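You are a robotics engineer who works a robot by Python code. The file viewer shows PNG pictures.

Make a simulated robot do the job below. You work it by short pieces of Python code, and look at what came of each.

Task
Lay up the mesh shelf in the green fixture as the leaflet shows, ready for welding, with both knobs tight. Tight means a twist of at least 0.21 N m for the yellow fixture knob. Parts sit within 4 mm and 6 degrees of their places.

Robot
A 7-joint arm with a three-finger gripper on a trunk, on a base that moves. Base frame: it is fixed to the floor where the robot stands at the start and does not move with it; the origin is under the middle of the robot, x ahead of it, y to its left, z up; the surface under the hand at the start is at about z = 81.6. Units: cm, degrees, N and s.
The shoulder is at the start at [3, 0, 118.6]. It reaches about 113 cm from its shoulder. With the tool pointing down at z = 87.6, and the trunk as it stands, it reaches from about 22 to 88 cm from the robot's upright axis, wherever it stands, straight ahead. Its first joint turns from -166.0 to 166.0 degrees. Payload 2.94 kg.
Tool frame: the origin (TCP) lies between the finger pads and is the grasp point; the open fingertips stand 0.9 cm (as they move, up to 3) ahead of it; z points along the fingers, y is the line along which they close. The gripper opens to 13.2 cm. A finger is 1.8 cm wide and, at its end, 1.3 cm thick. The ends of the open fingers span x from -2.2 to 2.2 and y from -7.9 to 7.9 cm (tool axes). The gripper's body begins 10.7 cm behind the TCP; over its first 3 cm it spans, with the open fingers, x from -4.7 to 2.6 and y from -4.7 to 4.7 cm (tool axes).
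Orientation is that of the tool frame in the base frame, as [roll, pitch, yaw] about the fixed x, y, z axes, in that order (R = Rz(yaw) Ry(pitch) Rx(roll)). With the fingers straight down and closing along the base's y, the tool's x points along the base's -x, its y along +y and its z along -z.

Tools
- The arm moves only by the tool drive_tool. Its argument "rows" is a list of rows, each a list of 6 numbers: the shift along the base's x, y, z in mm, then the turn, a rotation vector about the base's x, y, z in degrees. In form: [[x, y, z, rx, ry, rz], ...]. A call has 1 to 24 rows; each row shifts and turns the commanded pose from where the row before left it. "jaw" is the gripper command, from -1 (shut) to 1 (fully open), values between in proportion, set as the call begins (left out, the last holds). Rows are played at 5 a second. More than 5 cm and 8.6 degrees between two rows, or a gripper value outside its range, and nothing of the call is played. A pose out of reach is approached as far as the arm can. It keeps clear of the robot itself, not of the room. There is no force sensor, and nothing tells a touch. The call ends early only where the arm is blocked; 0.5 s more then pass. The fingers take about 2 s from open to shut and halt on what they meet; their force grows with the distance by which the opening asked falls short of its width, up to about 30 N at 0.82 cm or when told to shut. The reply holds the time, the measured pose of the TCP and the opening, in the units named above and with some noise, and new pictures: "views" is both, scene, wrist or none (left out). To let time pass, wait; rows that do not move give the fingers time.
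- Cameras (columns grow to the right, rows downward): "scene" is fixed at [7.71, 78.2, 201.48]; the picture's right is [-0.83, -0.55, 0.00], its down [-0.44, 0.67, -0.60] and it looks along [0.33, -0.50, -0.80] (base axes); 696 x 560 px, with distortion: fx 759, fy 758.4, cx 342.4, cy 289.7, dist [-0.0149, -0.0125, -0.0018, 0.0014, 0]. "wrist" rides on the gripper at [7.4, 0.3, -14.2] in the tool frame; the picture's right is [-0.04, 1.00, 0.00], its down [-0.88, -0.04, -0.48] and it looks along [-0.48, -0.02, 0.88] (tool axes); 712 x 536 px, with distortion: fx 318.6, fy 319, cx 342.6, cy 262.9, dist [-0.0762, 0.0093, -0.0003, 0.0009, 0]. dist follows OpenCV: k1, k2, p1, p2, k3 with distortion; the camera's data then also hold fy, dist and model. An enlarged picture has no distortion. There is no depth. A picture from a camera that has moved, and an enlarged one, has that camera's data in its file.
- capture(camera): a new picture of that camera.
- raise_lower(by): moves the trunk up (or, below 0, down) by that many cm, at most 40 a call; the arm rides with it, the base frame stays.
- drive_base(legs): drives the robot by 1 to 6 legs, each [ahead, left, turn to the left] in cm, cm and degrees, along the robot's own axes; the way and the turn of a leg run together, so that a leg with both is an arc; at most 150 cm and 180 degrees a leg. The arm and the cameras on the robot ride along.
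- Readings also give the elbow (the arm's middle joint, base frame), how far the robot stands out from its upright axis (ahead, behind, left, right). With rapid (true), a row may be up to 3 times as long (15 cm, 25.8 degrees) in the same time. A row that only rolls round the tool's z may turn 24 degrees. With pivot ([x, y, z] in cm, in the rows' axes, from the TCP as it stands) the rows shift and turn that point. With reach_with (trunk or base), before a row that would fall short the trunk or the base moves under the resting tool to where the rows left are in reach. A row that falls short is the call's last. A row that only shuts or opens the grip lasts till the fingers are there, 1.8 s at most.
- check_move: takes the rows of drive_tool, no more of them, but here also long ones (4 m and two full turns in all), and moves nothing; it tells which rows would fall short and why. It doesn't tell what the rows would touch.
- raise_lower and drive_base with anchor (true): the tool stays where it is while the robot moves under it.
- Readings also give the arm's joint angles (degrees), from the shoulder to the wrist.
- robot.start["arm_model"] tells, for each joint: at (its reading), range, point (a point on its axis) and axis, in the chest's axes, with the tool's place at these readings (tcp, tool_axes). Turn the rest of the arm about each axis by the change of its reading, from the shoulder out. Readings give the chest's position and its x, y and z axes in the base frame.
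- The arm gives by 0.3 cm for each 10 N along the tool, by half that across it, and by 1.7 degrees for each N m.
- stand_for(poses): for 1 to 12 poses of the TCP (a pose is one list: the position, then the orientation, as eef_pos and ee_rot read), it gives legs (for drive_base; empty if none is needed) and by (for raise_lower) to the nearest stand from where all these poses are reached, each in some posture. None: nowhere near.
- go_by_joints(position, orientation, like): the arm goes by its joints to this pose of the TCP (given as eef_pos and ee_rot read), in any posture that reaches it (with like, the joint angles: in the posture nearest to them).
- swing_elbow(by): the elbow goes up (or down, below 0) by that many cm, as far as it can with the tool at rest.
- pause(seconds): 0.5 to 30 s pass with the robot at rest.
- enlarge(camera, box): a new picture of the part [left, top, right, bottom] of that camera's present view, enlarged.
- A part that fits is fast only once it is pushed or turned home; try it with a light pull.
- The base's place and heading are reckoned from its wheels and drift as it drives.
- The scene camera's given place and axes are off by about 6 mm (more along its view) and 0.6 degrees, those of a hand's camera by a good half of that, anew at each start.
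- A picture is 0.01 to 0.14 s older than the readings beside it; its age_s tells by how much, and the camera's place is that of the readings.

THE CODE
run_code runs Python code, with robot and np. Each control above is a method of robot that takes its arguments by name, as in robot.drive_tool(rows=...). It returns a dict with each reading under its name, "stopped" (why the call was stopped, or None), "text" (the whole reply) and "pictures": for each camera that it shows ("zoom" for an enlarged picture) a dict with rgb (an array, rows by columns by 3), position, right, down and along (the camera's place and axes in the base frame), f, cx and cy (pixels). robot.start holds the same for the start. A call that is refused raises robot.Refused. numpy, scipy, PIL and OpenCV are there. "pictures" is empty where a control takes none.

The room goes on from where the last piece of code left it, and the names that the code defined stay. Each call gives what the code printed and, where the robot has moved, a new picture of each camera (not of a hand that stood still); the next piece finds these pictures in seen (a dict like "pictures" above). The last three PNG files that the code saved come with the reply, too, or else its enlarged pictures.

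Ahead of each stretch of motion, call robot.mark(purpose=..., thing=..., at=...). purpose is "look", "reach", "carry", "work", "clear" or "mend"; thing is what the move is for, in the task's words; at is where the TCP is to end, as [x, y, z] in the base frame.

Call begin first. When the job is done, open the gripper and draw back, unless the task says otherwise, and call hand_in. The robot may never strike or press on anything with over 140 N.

Request:
begin()

```text
The code runs in /workdir/runs/start0.
time: 0.0
eef_pos: [48.92, -12.06, 113.71]
ee_rot: [-180.0, -0.1, -180.0]
finger_gap: 13.21
joint angles: [14.8, -1.7, 20.9, 105.2, 0.0, 55.5, -14.9]
elbow: [13.44, -2.85, 160.67]
trunk travel left (down, up): [-25.0, 29.0]
robot x, y, heading: [0.05, -0.34, -0.1]
stands out: [54.8, 27.0, 27.3, 27.0]
chest position: [0.42, -0.02, 118.45]
chest axes: [[1.0, 0.0, -0.0034], [0.0, 1.0, -0.0002], [0.0034, 0.0002, 1.0]]
at 0 s; pictures: scene, wrist
```

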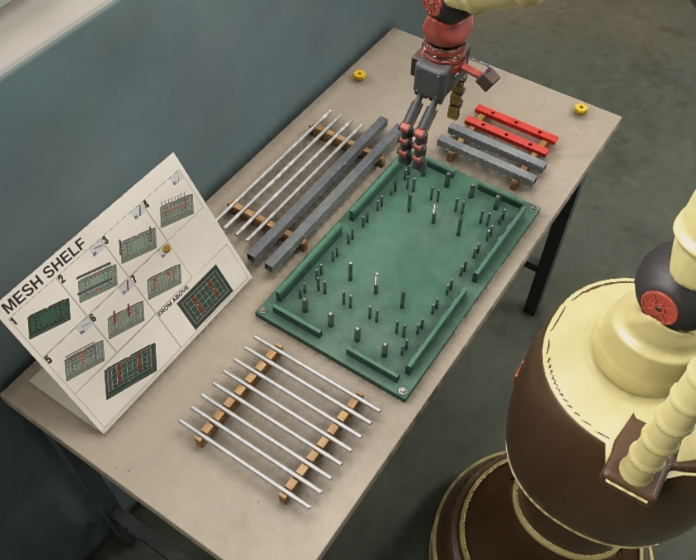

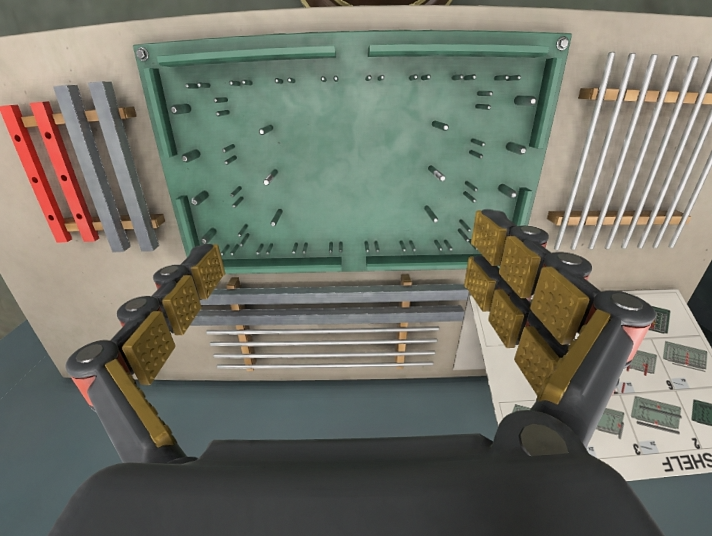

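```python
import numpy as np, cv2
from PIL import Image
print(robot.start.keys())
for k,v in robot.start.items():
    if k not in('pictures','text'): print(k,v)
for c,p in robot.start['pictures'].items():
    print(c,{k:v for k,v in p.items() if k!='rgb'})
r=robot.enlarge(camera='scene',box=[0,140,260,440])
print(r['pictures']['zoom']['rgb'].shape, {k:v for k,v in r['pictures']['zoom'].items() if k!='rgb'})
```

```text
dict_keys(['stopped', 'text', 'time', 'eef_pos', 'ee_rot', 'finger_gap', 'joint angles', 'elbow', 'trunk travel left (down, up)', 'robot x, y, heading', 'stands out', 'chest position', 'chest axes', 'pictures', 'arm_model'])
stopped None
time 0.0
eef_pos [48.92, -12.06, 113.71]
ee_rot [-180.0, -0.1, -180.0]
finger_gap 13.21
joint angles [14.8, -1.7, 20.9, 105.2, 0.0, 55.5, -14.9]
elbow [13.44, -2.85, 160.67]
trunk travel left (down, up) [-25.0, 29.0]
robot x, y, heading [0.05, -0.34, -0.1]
stands out [54.8, 27.0, 27.3, 27.0]
chest position [0.42, -0.02, 118.45]
chest axes [[1.0, 0.0, -0.0034], [0.0, 1.0, -0.0002], [0.0034, 0.0002, 1.0]]
arm_model {'at': [14.85, -1.71, 20.89, 105.22, 0.04, 55.47, -14.87], 'range': [[-164.0, 164.0], [-84.0, 118.0], [-26.0, 95.0], [2.0, 147.0], [-164.0, 164.0], [-115.0, 115.0], [-172.0, 172.0]], 'point': [[2.66, -0.02, -17.68], [2.6, -0.02, 0.12], [1.88, 0.15, 22.46], [12.71, -2.75, 42.25], [25.53, -6.14, 38.26], [47.97, -12.07, 22.48], [48.01, -12.07, 15.48]], 'axis': [[0.0034, 0.0002, -1.0], [0.2562, 0.9666, 0.001], [0.2562, 0.9666, 0.001], [0.2562, 0.9666, 0.001], [0.7994, -0.2113, -0.5624], [0.2566, 0.9665, 0.0016], [0.0057, 0.0001, -1.0]], 'slides': [False, False, False, False, False, False, False], 'tcp': [48.12, -12.07, -4.32], 'tool_axes': [[-1.0, -0.0001, -0.0057], [-0.0001, 1.0, 0.0001], [0.0057, 0.0001, -1.0]]}
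scene {'position': array([  7.71,  78.2 , 201.48]), 'right': array([-0.8346, -0.5508,  0.    ]), 'down': array([-0.4401,  0.6668, -0.6014]), 'along': array([ 0.3313, -0.5019, -0.7989]), 'f': 759.0, 'cx': 342.4, 'cy': 289.7, 'fy': 758.4, 'dist': array([-0.0149, -0.0125, -0.0018,  0.0014,  0.    ]), 'model': 'radial', 'age_s': 0.074}
wrist {'position': array([ 41.37, -11.65, 128.01]), 'right': array([ 4.230e-02,  9.991e-01, -8.000e-04]), 'down': array([ 0.8793, -0.0368,  0.4748]), 'along': array([ 0.4743, -0.0207, -0.8801]), 'f': 318.6, 'cx': 342.6, 'cy': 262.9, 'fy': 319.0, 'dist': array([-0.0762,  0.0093, -0.0003,  0.0009,  0.    ]), 'model': 'radial', 'age_s': 0.052}
(562, 696, 3) {'position': array([  7.71,  78.2 , 201.48]), 'right': array([-0.8346, -0.5508,  0.    ]), 'down': array([-0.4401,  0.6668, -0.6014]), 'along': array([ 0.3313, -0.5019, -0.7989]), 'f': 1412.3, 'cx': 674.8, 'cy': 279.5, 'age_s': 0.074}
at 0 s; pictures: 002_zoom.png
```

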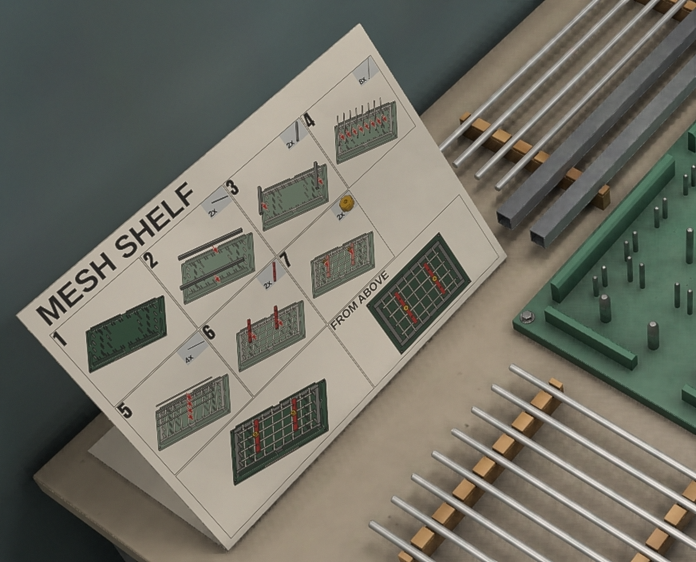

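```python
def zoom(cam,box,name=None):
    r=robot.enlarge(camera=cam,box=box)
    p=r['pictures']['zoom']
    if name: Image.fromarray(p['rgb']).save(name)
    return p
a=zoom('scene',[70,210,186,303],'a.png')
b=zoom('scene',[110,160,226,253],'b.png')
c=zoom('scene',[135,245,251,338],'c.png')
```

```text
at 0 s; pictures: a.png, b.png, c.png
```

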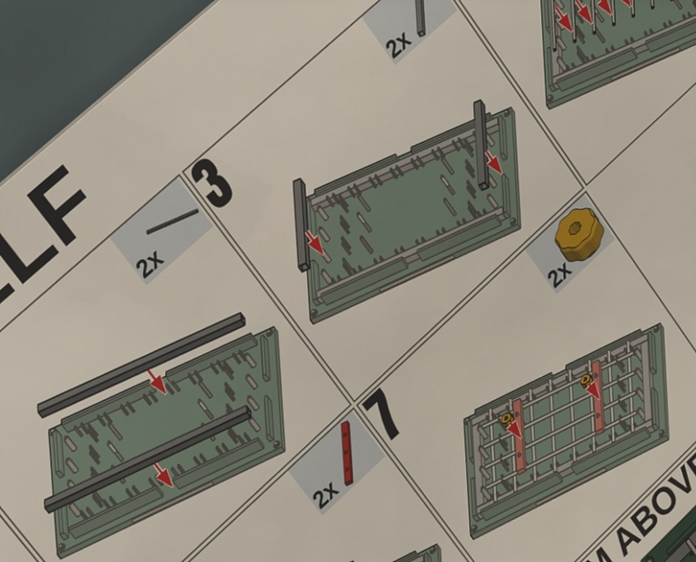

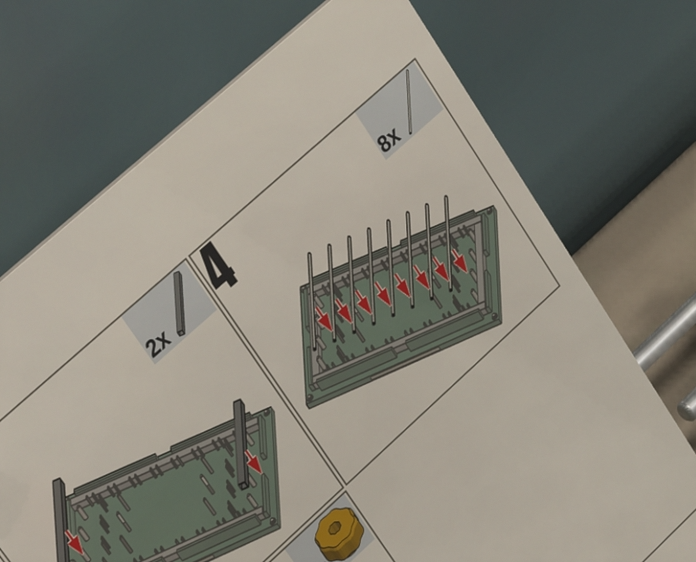

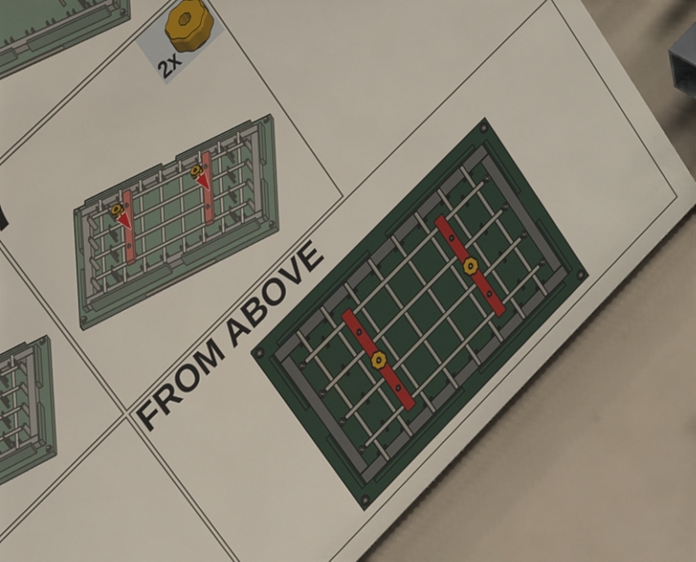

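```python
a=zoom('scene',[10,255,126,348],'a.png')
b=zoom('scene',[50,290,166,383],'b.png')
c=zoom('scene',[70,325,186,418],'c.png')
```

```text
at 0 s; pictures: a.png, b.png, c.png
```

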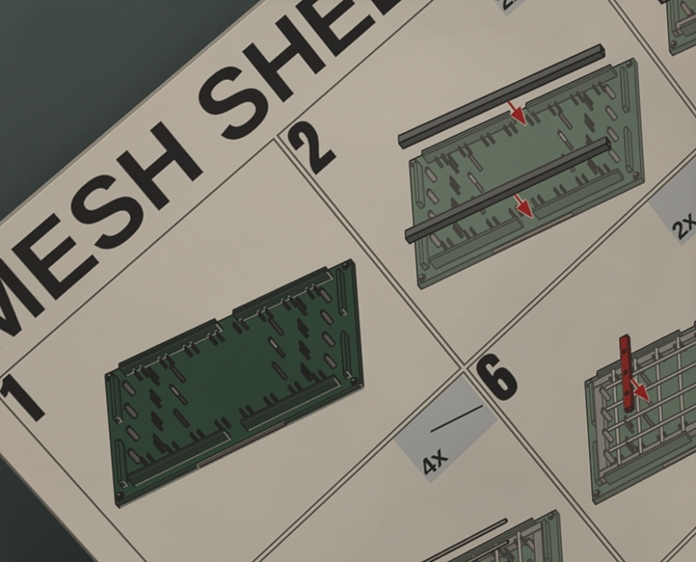

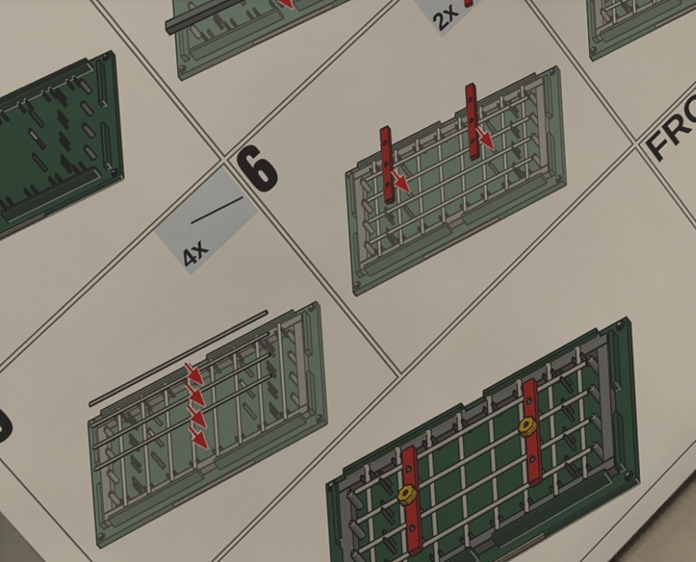

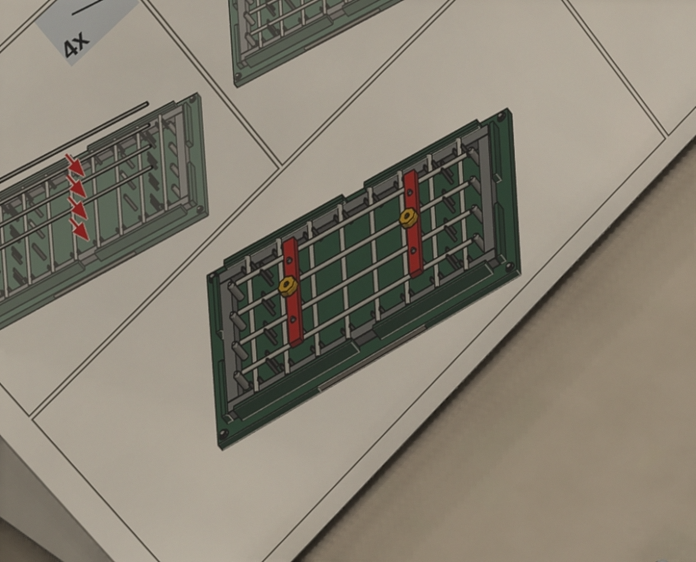

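```python
a=zoom('scene',[250,150,550,410],'a.png')
b=zoom('wrist',[120,20,360,290],'b.png')
c=zoom('wrist',[340,20,580,290],'c.png')
```

```text
at 0 s; pictures: a.png, b.png, c.png
```

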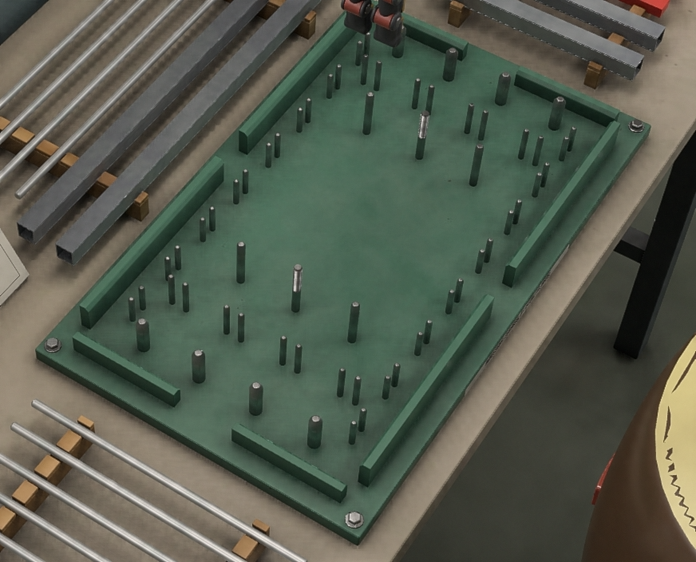

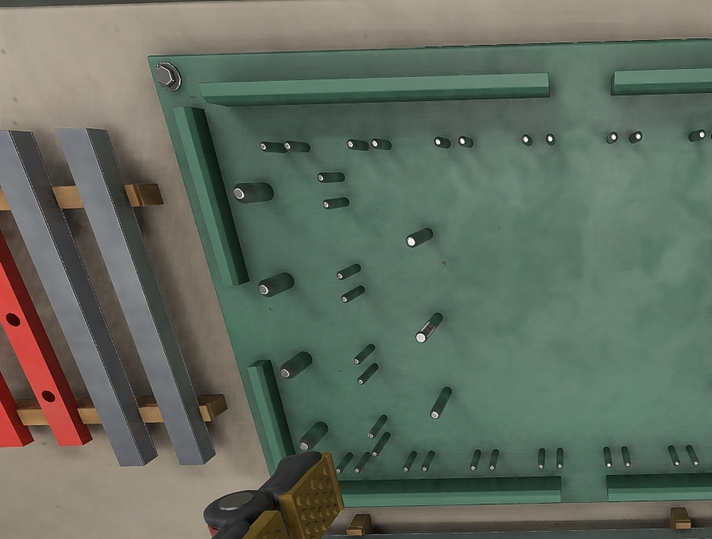

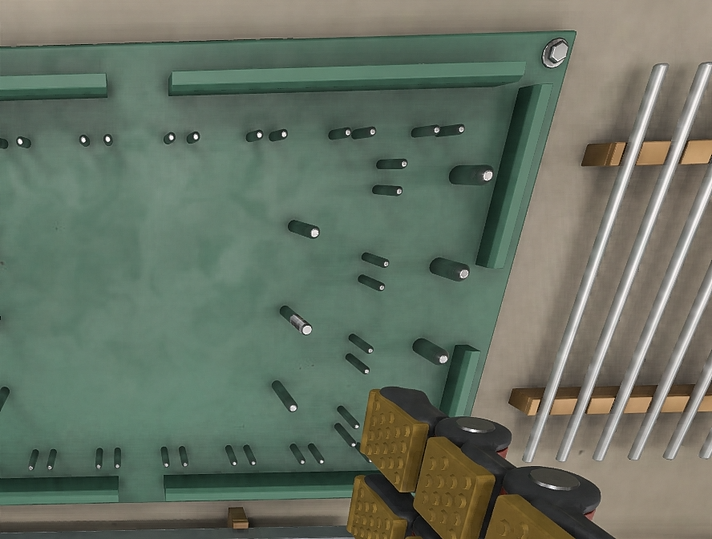

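```python
import pickle,os,time
from scipy.spatial.transform import Rotation as Rot
from scipy.optimize import least_squares
def Rc(p): return np.array([p['right'],p['down'],p['along']],float)
def orth(R):
    u,s,vt=np.linalg.svd(R); return u@vt
def mosaic(cam,box,scale=4):
    """undistorted mosaic at scale*f"""
    W,H=(696,560) if cam=='scene' else (712,536)
    f0=759. if cam=='scene' else 318.6
    tw,th=W/scale*0.92,H/scale*0.92
    l,t,r,b=box
    nx=max(1,int(np.ceil((r-l-tw)/(tw*0.85)))+1); ny=max(1,int(np.ceil((b-t-th)/(th*0.85)))+1)
    xs=np.linspace(l,r-tw,nx); ys=np.linspace(t,b-th,ny)
    tiles=[]
    for y in ys:
        for x in xs:
            p=robot.enlarge(camera=cam,box=[int(x),int(y),min(W,int(x+tw)),min(H,int(y+th))])['pictures']['zoom']
            tiles.append(p)
    F=f0*scale
    ext=[]
    for p in tiles:
        h,w=p['rgb'].shape[:2]
        ext.append([(-p['cx'])/p['f']*F,(-p['cy'])/p['f']*F,(w-1-p['cx'])/p['f']*F,(h-1-p['cy'])/p['f']*F])
    ext=np.array(ext); x0,y0=np.floor(ext[:,:2].min(0)); x1,y1=np.ceil(ext[:,2:].max(0))
    Wm,Hm=int(x1-x0),int(y1-y0)
    acc=np.zeros((Hm,Wm,3),np.float32); wt=np.zeros((Hm,Wm),np.float32)
    for p in tiles:
        s=F/p['f']
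        M=np.array([[s,0,-p['cx']*s-x0],[0,s,-p['cy']*s-y0]])
        h,w=p['rgb'].shape[:2]
        m=np.minimum(np.minimum.outer(np.arange(h)+1,np.arange(w)+1),np.minimum.outer(h-np.arange(h),w-np.arange(w))).astype(np.float32)
        m=np.clip(m-2,0,30)
        im=cv2.warpAffine(p['rgb'].astype(np.float32),M,(Wm,Hm),flags=cv2.INTER_CUBIC)
        mm=cv2.warpAffine(m,M,(Wm,Hm))
        acc+=im*mm[...,None]; wt+=mm
    out=(acc/np.maximum(wt,1e-3)[...,None]).clip(0,255).astype(np.uint8)
    q={k:tiles[0][k] for k in('position','right','down','along')}
    q.update(rgb=out,f=F,cx=-x0,cy=-y0)
    return q
t=time.time()
S0=mosaic('scene',[150,20,640,530],4)
print(time.time()-t,S0['rgb'].shape)
W0=mosaic('wrist',[0,0,712,400],4)
print(time.time()-t,W0['rgb'].shape)
pickle.dump((S0,W0),open('m0.pkl','wb'))
Image.fromarray(S0['rgb']).save('S0.png');Image.fromarray(W0['rgb']).save('W0.png')
r=robot.capture(camera='wrist'); print(r['text'])
```

```text
31.523049116134644 (2054, 1970, 3)
66.91700172424316 (1861, 3287, 3)
taken
at 0 s; pictures: none, as the robot has not moved
```

View /workdir/runs/start0/S0.png

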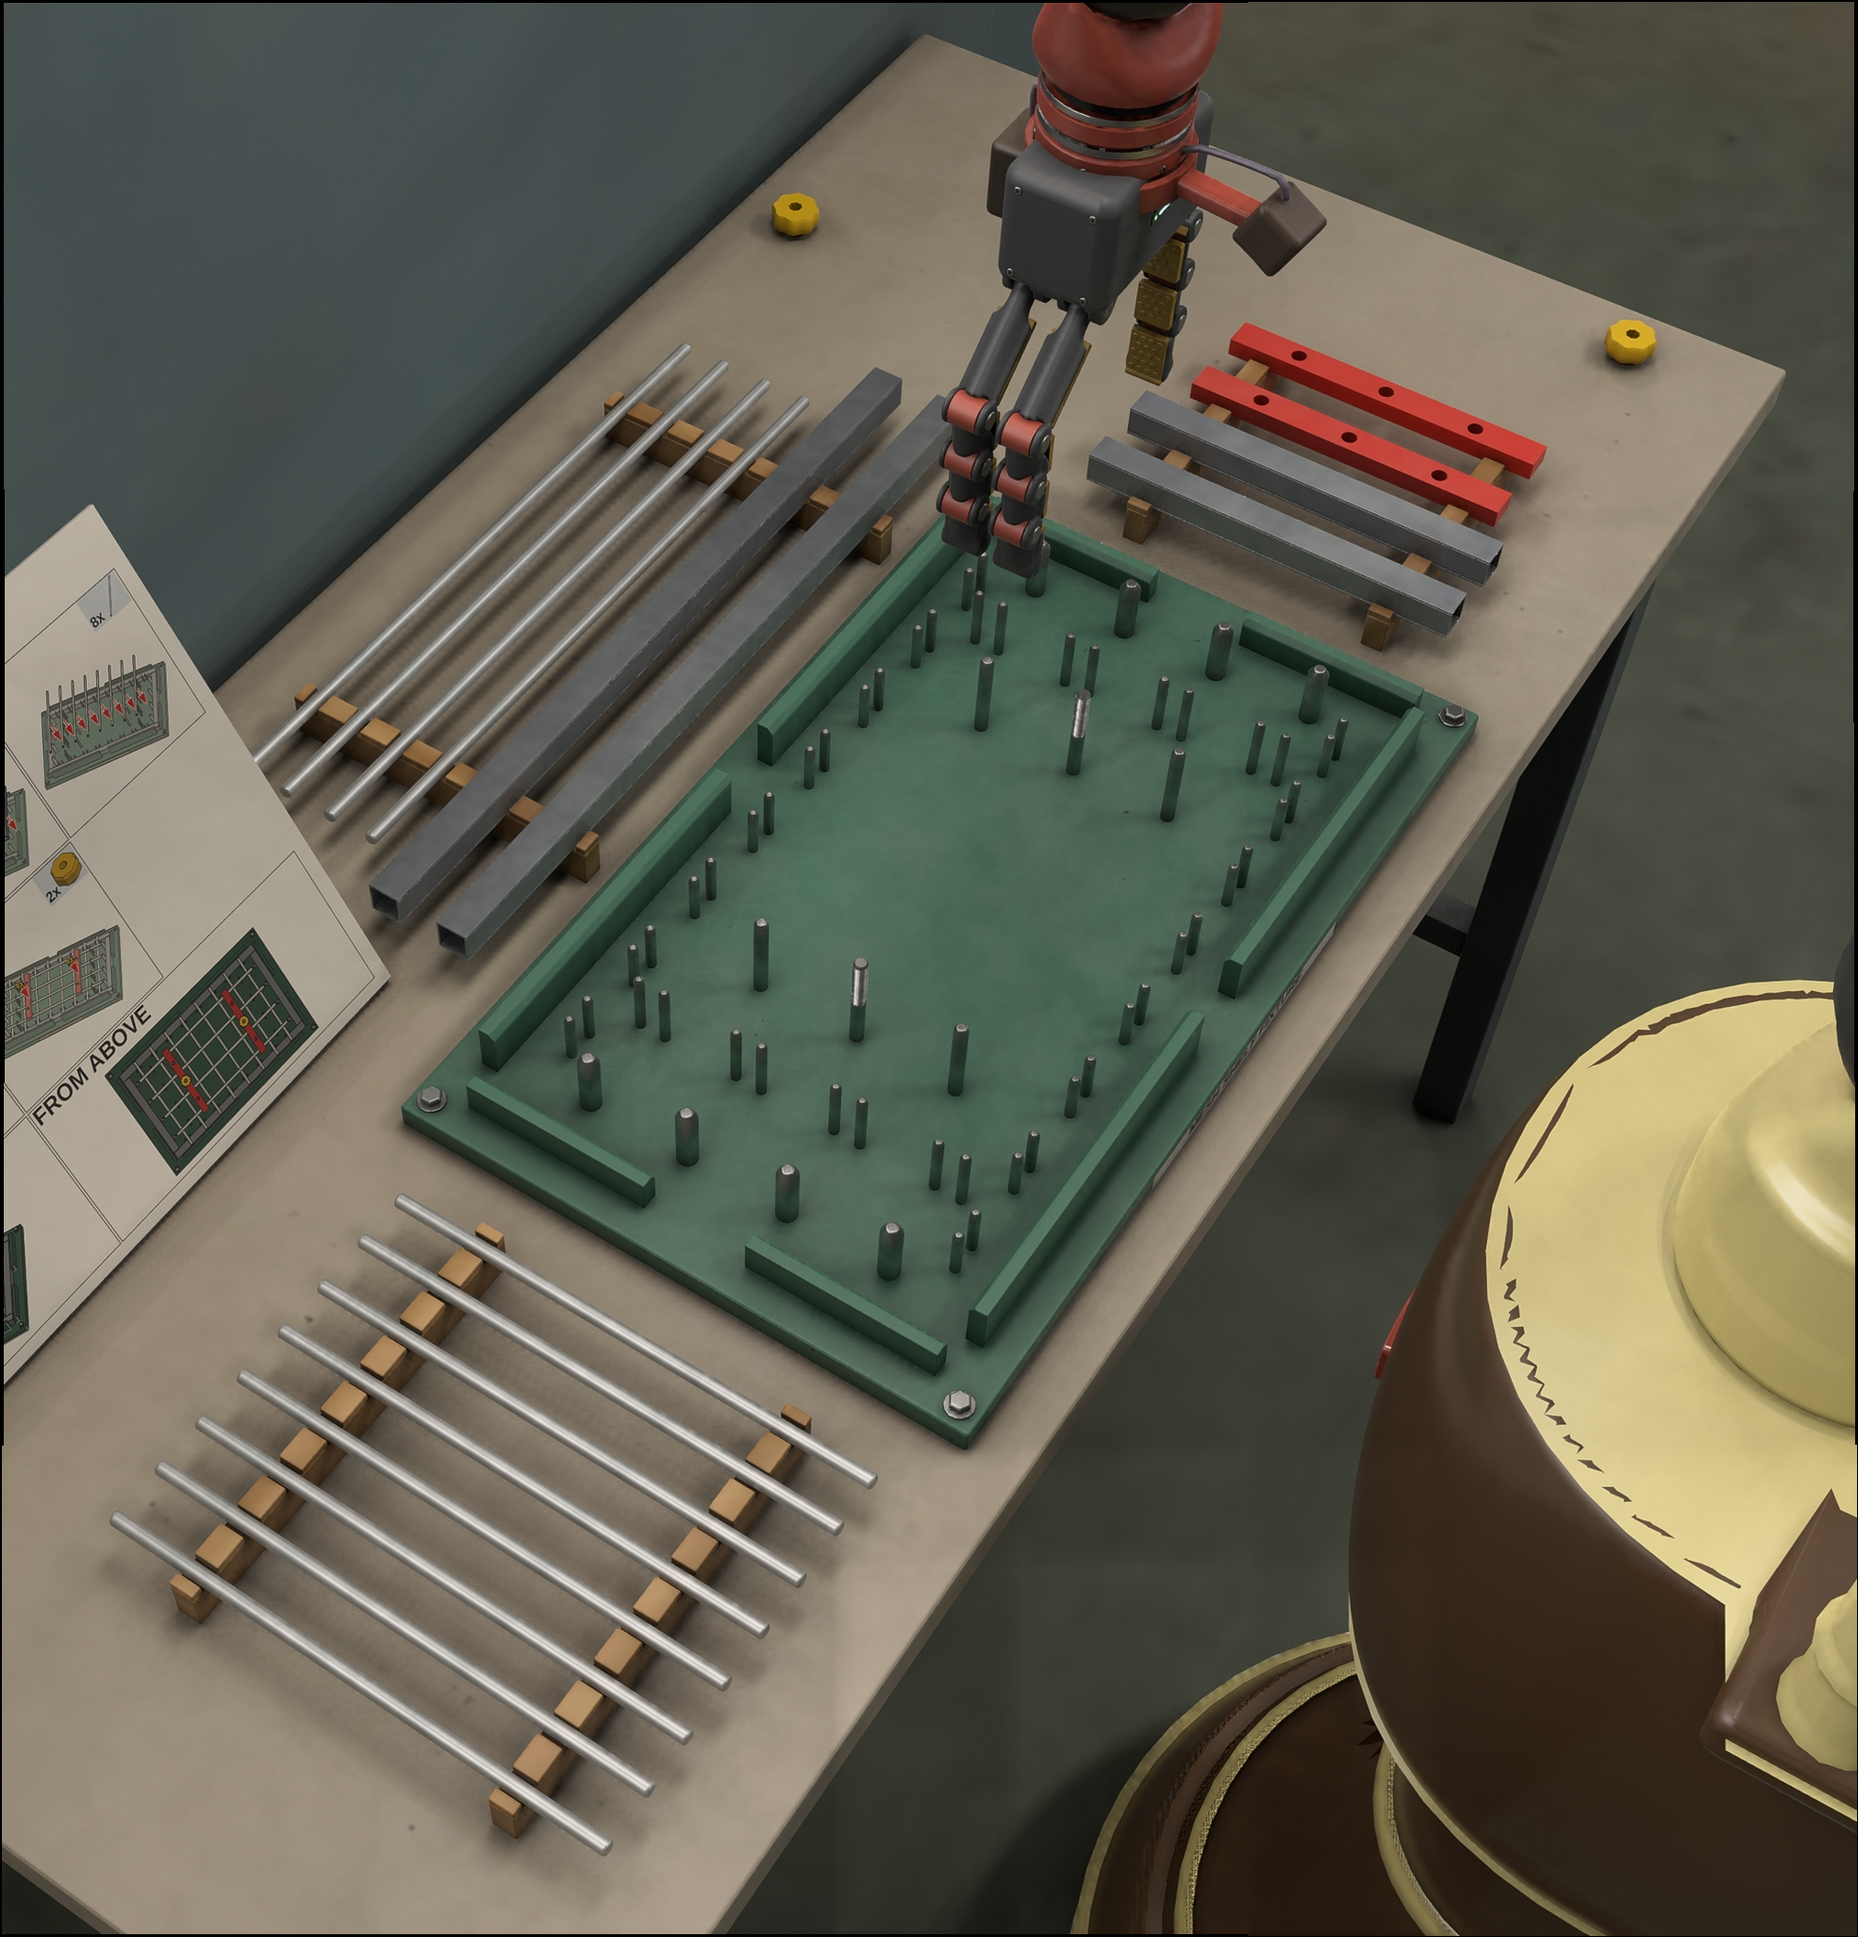

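View /workdir/runs/start0/W0.png

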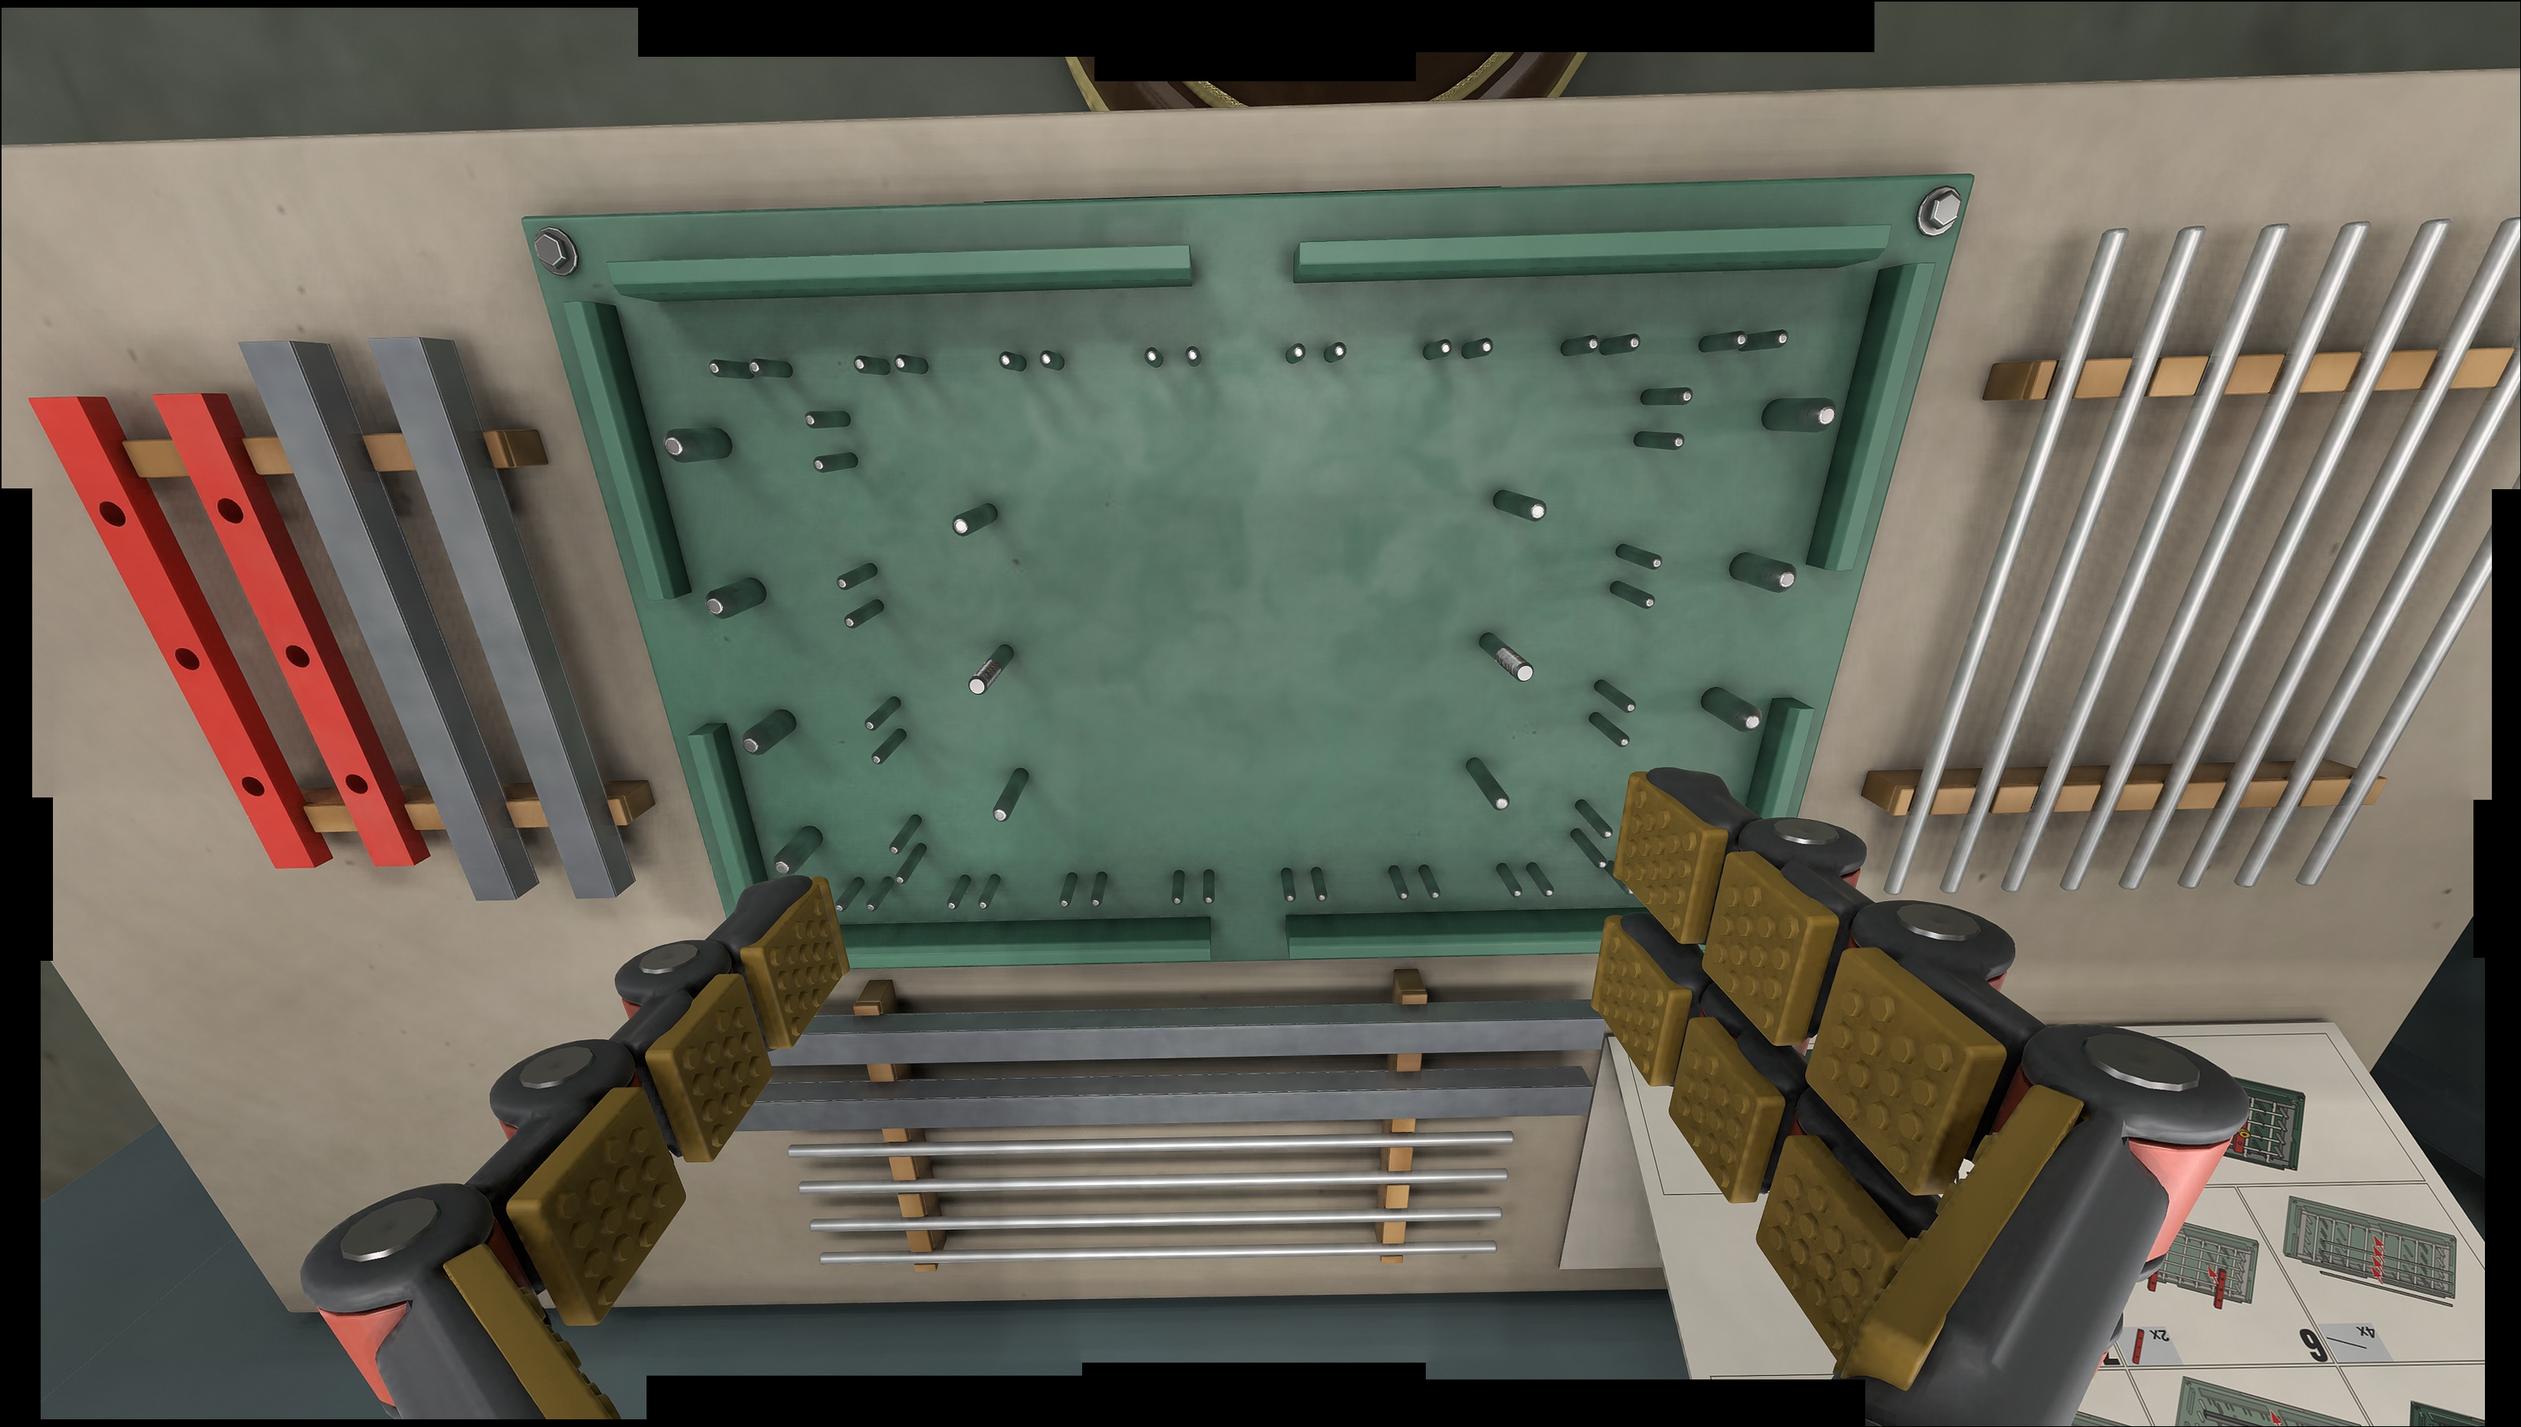

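```python
sS=1970/1880; sW=3287/2572
def proj(P,c):
    P=np.atleast_2d(np.array(P,float)); q=(P-c['position'])@Rc(c).T
    return np.c_[c['cx']+c['f']*q[:,0]/q[:,2],c['cy']+c['f']*q[:,1]/q[:,2]]
def ray(uv,c):
    uv=np.atleast_2d(np.array(uv,float))
    d=np.c_[(uv[:,0]-c['cx'])/c['f'],(uv[:,1]-c['cy'])/c['f'],np.ones(len(uv))]@Rc(c)
    return d/np.linalg.norm(d,axis=1)[:,None]
def onz(uv,c,z):
    d=ray(uv,c); t=(z-c['position'][2])/d[:,2]
    return c['position']+d*t[:,None]
def tri(obs):
    A=np.zeros((3,3));b=np.zeros(3)
    for uv,c in obs:
        d=ray(uv,c)[0]; M=np.eye(3)-np.outer(d,d); A+=M; b+=M@c['position']
    P=np.linalg.solve(A,b)
    return P,[np.linalg.norm(np.cross(P-c['position'],ray(uv,c)[0])) for uv,c in obs]
def refine(im,uv,r=6,it=3):
    g=im.astype(float)[...,0]
    u,v=uv
    for i in range(it):
        x0,y0=int(round(u))-r,int(round(v))-r
        pa=g[y0:y0+2*r+1,x0:x0+2*r+1]
        yy,xx=np.mgrid[y0:y0+2*r+1,x0:x0+2*r+1]
        m=((xx-u)**2+(yy-v)**2)<=r*r
        lo=np.percentile(pa[m],20); hi=pa[m].max()
        w=np.clip((pa-(lo+0.55*(hi-lo)))/(0.2*(hi-lo)),0,1)*m
        u,v=(w*xx).sum()/w.sum(),(w*yy).sum()/w.sum()
    return np.array([u,v])
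pw={};ps={}
def add(pre,w,s):
    for i,(a,b) in enumerate(zip(w,s)):
        if a: pw[f'{pre}{i}']=a
        if b: ps[f'{pre}{i}']=b
add('n',[(728,375),(769,374),(876,370),(918,369),(1026,367),(1067,365),(1175,363),(1216,361),(1325,359),(1367,357),(1475,354),(1517,353),(1625,350),(1667,349),(1777,346),(1819,345)],
[(1359,730),(1346,746),(1312,793),(1299,809),(1262,859),(1249,876),(1212,927),(1197,945),(1159,997),(1143,1017),(1103,1071),(1088,1091),(1046,1147),(1030,1169),(987,1227),(970,1249)])
add('f',[(857,927),(888,925),(971,924),(1003,923),(1086,921),(1118,920),(1201,918),(1233,917),(1316,916),(1348,915),(1432,914),(1465,913),(1548,911),(1581,910),None,None],
[None,(980,576),(943,619),(928,634),(891,678),(875,694),(836,740),(820,757),(778,804),(762,822),(719,870),(702,889),(658,939),(640,958),(595,1010),(576,1030)])
add('r',[(826,428),(835,473),(859,595),(866,635),(887,740),(893,775),(911,866),(917,897)],[(1301,745),(1275,733),(1203,700),(1178,687),(1108,656),(1083,644),(1015,612),(991,600)])
add('l',[(1721,404),(1713,450),(1690,574),(1683,614),(1664,720),(1658,757),(1640,850),(1635,882)],[(977,1171),(950,1156),(872,1113),(846,1099),(770,1058),(745,1044),(672,1005),(647,991)])
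add('R',[(687,455),(729,618),(766,760),(798,885)],[(1335,678),(1239,633),(1145,591),None])
add('L',[(1863,424),(1823,591),(1788,737),None],[(903,1242),(797,1183),(695,1126),(595,1071)])
add('G',[(979,537),(996,700),(1020,831),(1568,521),(1556,686),(1532,819)],[(1193,761),(1096,703),(999,668),(973,1040),(871,974),(770,933)])
PW={k:refine(W0['rgb'],np.array(v)*sW,r=(13 if k[0] in'RLG' else 8)) for k,v in pw.items()}
PS={k:refine(S0['rgb'],np.array(v)*sS,r=(8 if k[0] in'RLG' else 5)) for k,v in ps.items()}
np.set_printoptions(precision=2,suppress=True,linewidth=170)
for k in PW:
    if k in PS:
        P,e=tri([(PW[k],W0),(PS[k],S0)]); print(k,P,np.round(e[0]*2,2),PW[k]-np.array(pw[k])*sW,PS[k]-np.array(ps[k])*sS)
```

```text
n0 [ 39.2  -30.33  85.78] 0.2 [2.57 0.9 ] [-0.59 -1.36]
n1 [ 39.21 -28.82  85.76] 0.21 [2.52 0.25] [-0.11  0.01]
n2 [ 39.3  -24.93  85.61] 0.15 [1.45 1.56] [-1.06 -0.69]
n3 [ 39.32 -23.42  85.56] 0.17 [0.7  1.56] [-1.16  1.59]
n4 [ 39.39 -19.48  85.46] 0.15 [-0.33  0.29] [-0.03 -0.58]
n5 [ 39.43 -17.95  85.43] 0.14 [0.3  1.54] [-1.45  1.17]
n6 [ 39.48 -13.99  85.38] 0.18 [-0.15  0.43] [-0.56 -0.49]
n7 [ 39.53 -12.45  85.33] 0.13 [0.74 1.56] [-1.15  1.16]
n8 [39.59 -8.47 85.27] 0.15 [-0.66  0.13] [-1.16  0.59]
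n9 [39.62 -6.93 85.23] 0.15 [-0.87  1.34] [-0.4   0.98]
n10 [39.69 -2.94 85.17] 0.17 [-0.55  1.42] [0.07 0.51]
n11 [39.73 -1.39 85.15] 0.14 [-0.71  1.22] [-1.43  1.43]
n12 [39.8   2.61 85.11] 0.15 [0.04 1.58] [-0.77  0.61]
n13 [39.83  4.15 85.1 ] 0.16 [-0.18  1.54] [-0.94  0.2 ]
n14 [39.89  8.15 85.05] 0.21 [-1.76  2.1 ] [-0.55  0.02]
n15 [39.91  9.71 85.02] 0.2 [-1.28  1.39] [-0.69  1.03]
f1 [ 62.08 -29.22  85.69] 0.34 [ 0.68 -0.89] [0.61 0.72]
f2 [ 62.19 -25.29  85.63] 0.27 [ 0.54 -0.71] [ 0.59 -0.71]
f3 [ 62.24 -23.78  85.58] 0.28 [ 0.43 -0.34] [0.73 0.65]
f4 [ 62.36 -19.86  85.45] 0.26 [ 0.04 -0.18] [-1.   -0.03]
f5 [ 62.39 -18.33  85.42] 0.26 [0.06 0.  ] [0.06 0.99]
f6 [ 62.5  -14.37  85.33] 0.24 [0.02 0.22] [-1.   -0.33]
f7 [ 62.54 -12.84  85.31] 0.2 [0.16 1.21] [-0.61  0.38]
f8 [62.63 -8.87 85.24] 0.2 [ 0.36 -0.07] [ 0.   -0.53]
f9 [62.68 -7.32 85.2 ] 0.19 [0.73 0.42] [-0.45 -0.05]
f10 [62.76 -3.32 85.16] 0.15 [ 0.42 -0.13] [-0.27  0.12]
f11 [62.8  -1.78 85.13] 0.15 [-0.89  0.02] [-0.11 -0.03]
f12 [62.88  2.22 85.1 ] 0.12 [0.18 0.46] [-0.52 -0.4 ]
f13 [62.91  3.78 85.08] 0.11 [-0.34  0.81] [-0.03  0.42]
r0 [ 41.07 -26.84  86.56] 0.17 [2.7  1.05] [-0.91 -0.24]
r1 [ 42.59 -26.85  86.6 ] 0.11 [1.53 1.05] [-0.53 -0.37]
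r2 [ 46.93 -26.87  86.67] 0.07 [1.89 0.44] [-0.09 -0.72]
r3 [ 48.45 -26.87  86.73] 0.01 [ 2.16 -0.63] [-0.37  0.14]
r4 [ 52.81 -26.95  86.68] 0.08 [ 1.96 -0.24] [-0.4  -1.02]
r5 [ 54.36 -27.01  86.63] 0.13 [ 2.62 -0.75] [-0.08 -0.36]
r6 [ 58.72 -27.1   86.62] 0.24 [2.68 0.5 ] [-0.36 -0.95]
r7 [ 60.3  -27.17  86.55] 0.27 [2.38 0.23] [-0.19 -0.02]
l0 [41.69  6.12 85.88] 0.17 [-0.79  1.54] [-0.58 -0.19]
l1 [43.23  6.09 85.87] 0.15 [-1.22  1.93] [-0.95  0.  ]
l2 [47.64  6.03 85.88] 0.09 [0.2  0.86] [-0.25  1.15]
l3 [49.2   5.99 85.87] 0.06 [-0.72  1.16] [-0.97  0.27]
l4 [53.6   5.93 85.89] 0.01 [-0.58  2.56] [0.11 0.14]
l5 [55.15  5.9  85.9 ] 0.01 [-1.05  0.13] [-0.6  -0.11]
l6 [59.57  5.84 85.87] 0.06 [0.44 1.23] [-0.65 -0.63]
l7 [61.12  5.81 85.87] 0.07 [-0.25 -0.08] [-0.85 -0.48]
R0 [ 41.74 -32.12  86.6 ] 0.23 [6.42 2.01] [-1.37  1.48]
R1 [ 47.56 -32.08  86.81] 0.06 [4.84 0.13] [-1.52  2.73]
R2 [ 53.37 -32.12  86.87] 0.14 [ 3.59 -1.92] [-1.51  1.95]
L0 [42.56 11.66 85.72] 0.16 [0.78 0.37] [-2.3   3.13]
L1 [48.52 11.53 85.75] 0.13 [-0.09  1.01] [-0.85  2.35]
L2 [54.48 11.42 85.78] 0.04 [-0.08 -0.55] [-1.13  1.32]
G0 [ 44.89 -21.52  87.77] 0.09 [ 1.74 -0.39] [-0.58  1.04]
G1 [ 51.14 -21.95  87.41] 0.04 [0.59 0.1 ] [-5.05 11.25]
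G2 [ 56.71 -21.69  87.81] 0.13 [ 0.97 -0.37] [0.15 1.65]
G3 [45.33  0.53 87.36] 0.12 [0.73 1.06] [-0.9   1.82]
G4 [51.28  0.4  88.43] 0.01 [-0.64  0.84] [-0.49 -0.35]
G5 [57.22  0.32 87.4 ] 0.03 [0.21 0.55] [0.71 1.35]
at 0 s; pictures: none, as the robot has not moved
```

```python
PS['G1']=np.array([1096,703])*sS+np.array([-0.7,1.2])
def corr(c,d):
    """d: 3 shift (camera axes, cm), 3 rot (camera axes, deg)"""
    R=orth(Rc(c)); q=dict(c)
    q['position']=np.array(c['position'])+d[:3]@R
    R2=Rot.from_rotvec(np.radians(d[3:6])).as_matrix().T@R
    q['right'],q['down'],q['along']=R2
    return q
# fixture model in own axes (u along +x, v along +y)
fn=['x0','y0','yaw','pitch','gap','xn','zn','lp','lgap','ly','zl','Ly','zL','gy','gx','zg','zs']
f0=np.array([51.1,-10.7,-1,5.5,1.53,11.5,85.3,5.95,1.53,16.5,86.2,21.8,86.2,11,5.95,87.5,88.3])
def fixpts(f):
    d=dict(zip(fn,f)); L={}
    for i in range(16):
        v=(i//2-3.5)*d['pitch']+(i%2-.5)*d['gap']
        L[f'n{i}']=(-d['xn'],v,d['zn']); L[f'f{i}']=(d['xn'],v,d['zn'])
    for i in range(8):
        u=(i//2-1.5)*d['lp']+(i%2-.5)*d['lgap']
        L[f'r{i}']=(u,-d['ly'],d['zl']); L[f'l{i}']=(u,d['ly'],d['zl'])
    for i in range(4):
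        u=(i-1.5)*d['lp']
        L[f'R{i}']=(u,-d['Ly'],d['zL']); L[f'L{i}']=(u,d['Ly'],d['zL'])
    for i in range(6):
        L[f'G{i}']=((i%3-1)*d['gx'],(i//3*2-1)*d['gy'],d['zs'] if i%3==1 else d['zg'])
    return {k:F2B(v,f) for k,v in L.items()}
def F2B(p,f):
    p=np.array(p,float); a=np.radians(f[2]); c,s=np.cos(a),np.sin(a)
    return np.stack([f[0]+c*p[...,0]-s*p[...,1],f[1]+s*p[...,0]+c*p[...,1],p[...,2]],-1)
def B2F(p,f):
    p=np.array(p,float); a=np.radians(f[2]); c,s=np.cos(a),np.sin(a); x=p[...,0]-f[0];y=p[...,1]-f[1]
    return np.stack([c*x+s*y,-s*x+c*y,p[...,2]],-1)
def res(x):
    f=x[:17]; ds=x[17:23]; dw=x[23:29]; P=fixpts(f)
    cs=corr(S0,ds); cw=corr(W0,dw)
    r=[(proj([P[k] for k in PS],cs)-np.array(list(PS.values()))).ravel()/0.8,(proj([P[k] for k in PW],cw)-np.array(list(PW.values()))).ravel()/0.8]
    r+=[ds/np.array([.4,.4,.8,.4,.4,.4]),dw/np.array([.2,.2,.3,.25,.25,.25])]
    return np.concatenate(r)
sol=least_squares(res,np.r_[f0,np.zeros(12)],loss='soft_l1')
cov=np.linalg.inv(sol.jac.T@sol.jac)
for n,v,s in zip(fn+['s']*6+['w']*6,sol.x,np.sqrt(np.diag(cov))): print(n,round(v,3),round(s,3))
print(np.sqrt(np.mean(sol.fun**2)))
FX=sol.x[:17]; dS=sol.x[17:23]; dW=sol.x[23:29]
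Sc=corr(S0,dS); Wc=corr(W0,dW)
P=fixpts(FX)
for k in PW:
    e=proj(P[k],Wc)[0]-PW[k]; e2=proj(P[k],Sc)[0]-PS[k] if k in PS else 0
    if np.abs(e).max()>1.2 or np.abs(e2).max()>1.2: print(k,e,e2)
```

```text
x0 51.192 0.253
y0 -10.692 0.205
yaw -0.771 0.229
pitch 5.607 0.036
gap 1.564 0.014
xn 11.625 0.076
zn 84.546 0.413
lp 5.996 0.039
lgap 1.556 0.015
ly 16.808 0.109
zl 85.359 0.408
Ly 22.336 0.145
zL 85.217 0.41
gy 11.222 0.074
gx 6.003 0.041
zg 86.788 0.402
zs 87.792 0.4
s -0.328 0.411
s -0.14 0.284
s 0.052 0.733
s -0.217 0.053
s 0.077 0.141
s -0.049 0.188
w -0.014 0.196
w -0.072 0.207
w -0.039 0.285
w -0.075 0.071
w 0.019 0.117
w -0.312 0.204
0.5806381785210506
n14 [ 1.43 -1.18] [-0.45  0.21]
n15 [ 1.39 -0.71] [-0.33 -0.01]
R0 [-1.58 -1.11] [0.21 0.03]
L0 [-2.16  0.1 ] [ 0.7 -0.6]
L1 [-1.66 -0.87] [0.14 0.12]
L2 [-1.66 -0.78] [0.26 0.74]
G1 [ 0.31 -0.37] [ 0.87 -2.38]
at 0 s; pictures: none, as the robot has not moved
```

```python
def T2(w,s,lab=''):
    P,e=tri([(np.array(w)*sW,Wc),(np.array(s)*sS,Sc)]); print(lab,P,'fix',B2F(P,FX),'err',round(e[0]*2,2)); return P
T2((534,222),(1495,725),'plate near -y');T2((2014,178),(978,1452),'plate near +y')
T2((1216,291),(1233,1002),'near fence -y part, inner bottom gap end')
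T2((1214,250),(1256,985),'near fence -y part, outer top gap end')
T2((1320,288),(1198,1052),'x')
T2((376,345),(1483,602),'short tube1 top near(-y side)');T2((428,344),(1472,620),'short tube1 top near(+y side)');T2((464,347),(1466,644),'short tube1 bot near(+y side)')
T2((587,916),(1116,442),'st1 top far -y');T2((628,916),(1102,458),'st1 top far +y');T2((648,899),(1101,481),'st1 bot far +y')
T2((244,349),(1522,550),'st2 top near -y');T2((296,348),(1510,568),'st2 top near +y')
T2((486,919),(1158,396),'st2 top far -y');T2((527,918),(1144,412),'st2 top far +y')
T2((155,403),(1530,500),'rb1 top near -y');T2((205,401),(1518,519),'rb1 top near +y');T2((381,884),(1220,371),'rb1 top far -y');T2((421,883),(1206,388),'rb1 top far +y');T2((438,873),(1205,402),'rb1 bot far +y')
T2((29,406),(1565,453),'rb2 top near -y');T2((78,405),(1554,471),'rb2 top near +y');T2((281,886),(1260,326),'rb2 top far -y');T2((321,885),(1245,343),'rb2 top far +y')
for w,s in zip([(235,521),(303,669),(364,799),(115,524),(191,672),(258,802)],[(1456,481),(1365,442),(1276,405),(1493,434),(1402,396),(1314,360)]): T2(w,s,'hole')
for w,s in zip([(2159,236),(2236,234),(2322,232),(2403,229),(2485,227)],[(883,1499),(849,1546),(811,1599),(774,1650),(735,1703)]): T2(w,s,'rod near end')
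for w,s in zip([(1932,908),(1989,906),(2051,905),(2111,904),(2171,903),(2231,902),(2289,901),(2352,899)],[(403,1214),(366,1255),(325,1302),(285,1347),(244,1393),(202,1440),(161,1486),(115,1536)]): T2(w,s,'rod far end')
for w,s in zip([(805,1174),(816,1211),(827,1250),(837,1283)],[(815,405),(775,388),(733,369),(695,351)]): T2(w,s,'long rod -y end')
for w,s in zip([(1543,1161),(1537,1198),(1532,1238)],[(376,848),(334,826),(290,801)]): T2(w,s,'long rod +y end')
```

```text
plate near -y [ 33.85 -38.38  81.42] fix [-16.96 -27.91  81.42] err 0.02
plate near +y [34.63 17.41 81.41] fix [-16.94  27.88  81.41] err 0.03
near fence -y part, inner bottom gap end [ 37.   -12.54  81.66] fix [-14.16  -2.04  81.66] err 0.08
near fence -y part, outer top gap end [ 35.97 -12.51  83.87] fix [-15.19  -2.02  83.87] err 0.04
x [37.01 -8.54 81.8 ] fix [-14.21   1.97  81.8 ] err 0.2
short tube1 top near(-y side) [ 37.81 -44.11  84.18] fix [-12.93 -33.6   84.18] err 0.1
short tube1 top near(+y side) [ 37.77 -42.22  84.25] fix [-12.99 -31.71  84.25] err 0.17
short tube1 bot near(+y side) [ 37.75 -42.21  82.34] fix [-13.02 -31.69  82.34] err 0.23
st1 top far -y [ 62.21 -45.31  83.2 ] fix [ 11.49 -34.47  83.2 ] err 0.04
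st1 top far +y [ 61.72 -42.43  84.35] fix [ 10.96 -31.59  84.35] err 0.01
st1 bot far +y [ 61.47 -42.12  82.92] fix [ 10.7  -31.29  82.92] err 0.05
st2 top near -y [ 37.73 -49.18  84.2 ] fix [-12.94 -38.66  84.2 ] err 0.03
st2 top near +y [ 37.72 -47.29  84.22] fix [-12.98 -36.78  84.22] err 0.17
st2 top far -y [ 62.25 -50.63  82.97] fix [ 11.59 -39.78  82.97] err 0.06
st2 top far +y [ 61.65 -47.44  84.3 ] fix [ 10.95 -36.61  84.3 ] err 0.06
rb1 top near -y [ 39.32 -54.37  83.28] fix [-11.29 -43.84  83.28] err 0.08
rb1 top near +y [ 39.29 -52.59  83.11] fix [-11.33 -42.06  83.11] err 0.04
rb1 top far -y [ 61.07 -57.14  80.85] fix [ 10.5  -46.31  80.85] err 0.02
rb1 top far +y [ 60.57 -53.97  82.  ] fix [  9.96 -43.14  82.  ] err 0.07
rb1 bot far +y [ 60.21 -53.25  81.58] fix [  9.59 -42.43  81.58] err 0.1
rb2 top near -y [ 39.24 -59.25  83.38] fix [-11.3  -48.72  83.38] err 0.15
rb2 top near +y [ 39.25 -57.79  82.98] fix [-11.31 -47.26  82.98] err 0.03
rb2 top far -y [ 61.1  -62.73  80.55] fix [ 10.61 -51.9   80.55] err 0.04
rb2 top far +y [ 60.65 -59.44  81.68] fix [ 10.11 -48.61  81.68] err 0.04
hole [ 43.63 -53.34  83.39] fix [ -6.99 -42.74  83.39] err 0.08
hole [ 49.67 -53.52  83.3 ] fix [ -0.94 -42.85  83.3 ] err 0.08
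hole [ 55.88 -54.12  82.75] fix [  5.28 -43.36  82.75] err 0.04
hole [ 43.55 -58.4   83.35] fix [ -7.   -47.81  83.35] err 0.09
hole [ 49.59 -58.43  83.41] fix [ -0.96 -47.75  83.41] err 0.11
hole [ 56.04 -59.81  82.21] fix [  5.5  -49.05  82.21] err 0.09
rod near end [36.74 22.54 82.68] fix [-14.89  33.04  82.68] err 0.0
rod near end [36.79 25.39 82.65] fix [-14.89  35.89  82.65] err 0.0
rod near end [36.83 28.55 82.64] fix [-14.89  39.04  82.64] err 0.03
rod near end [36.86 31.51 82.63] fix [-14.9   42.01  82.63] err 0.0
rod near end [36.92 34.53 82.6 ] fix [-14.88  45.03  82.6 ] err 0.02
rod far end [64.48 22.27 82.67] fix [12.84 33.14 82.67] err 0.09
rod far end [64.52 25.13 82.63] fix [12.84 36.   82.63] err 0.15
rod far end [64.58 28.28 82.55] fix [12.86 39.15 82.55] err 0.1
rod far end [64.63 31.28 82.54] fix [12.87 42.15 82.54] err 0.08
rod far end [64.68 34.29 82.52] fix [12.89 45.16 82.52] err 0.06
rod far end [64.74 37.29 82.49] fix [12.9  48.16 82.49] err 0.05
rod far end [64.78 40.18 82.49] fix [12.91 51.05 82.49] err 0.04
rod far end [64.83 43.29 82.5 ] fix [12.91 54.16 82.5 ] err 0.12
long rod -y end [ 79.5  -38.68  82.69] fix [ 28.68 -27.61  82.69] err 0.14
long rod -y end [ 82.49 -38.8   82.55] fix [ 31.67 -27.68  82.55] err 0.17
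long rod -y end [ 85.61 -38.83  82.58] fix [ 34.8  -27.68  82.58] err 0.21
long rod -y end [ 88.47 -38.89  82.59] fix [ 37.66 -27.69  82.59] err 0.14
long rod +y end [79.98  4.42 82.8 ] fix [28.58 15.5  82.8 ] err 0.05
long rod +y end [82.87  4.4  82.73] fix [31.47 15.51 82.73] err 0.04
long rod +y end [85.91  4.38 82.87] fix [34.51 15.53 82.87] err 0.07
at 0 s; pictures: none, as the robot has not moved
```

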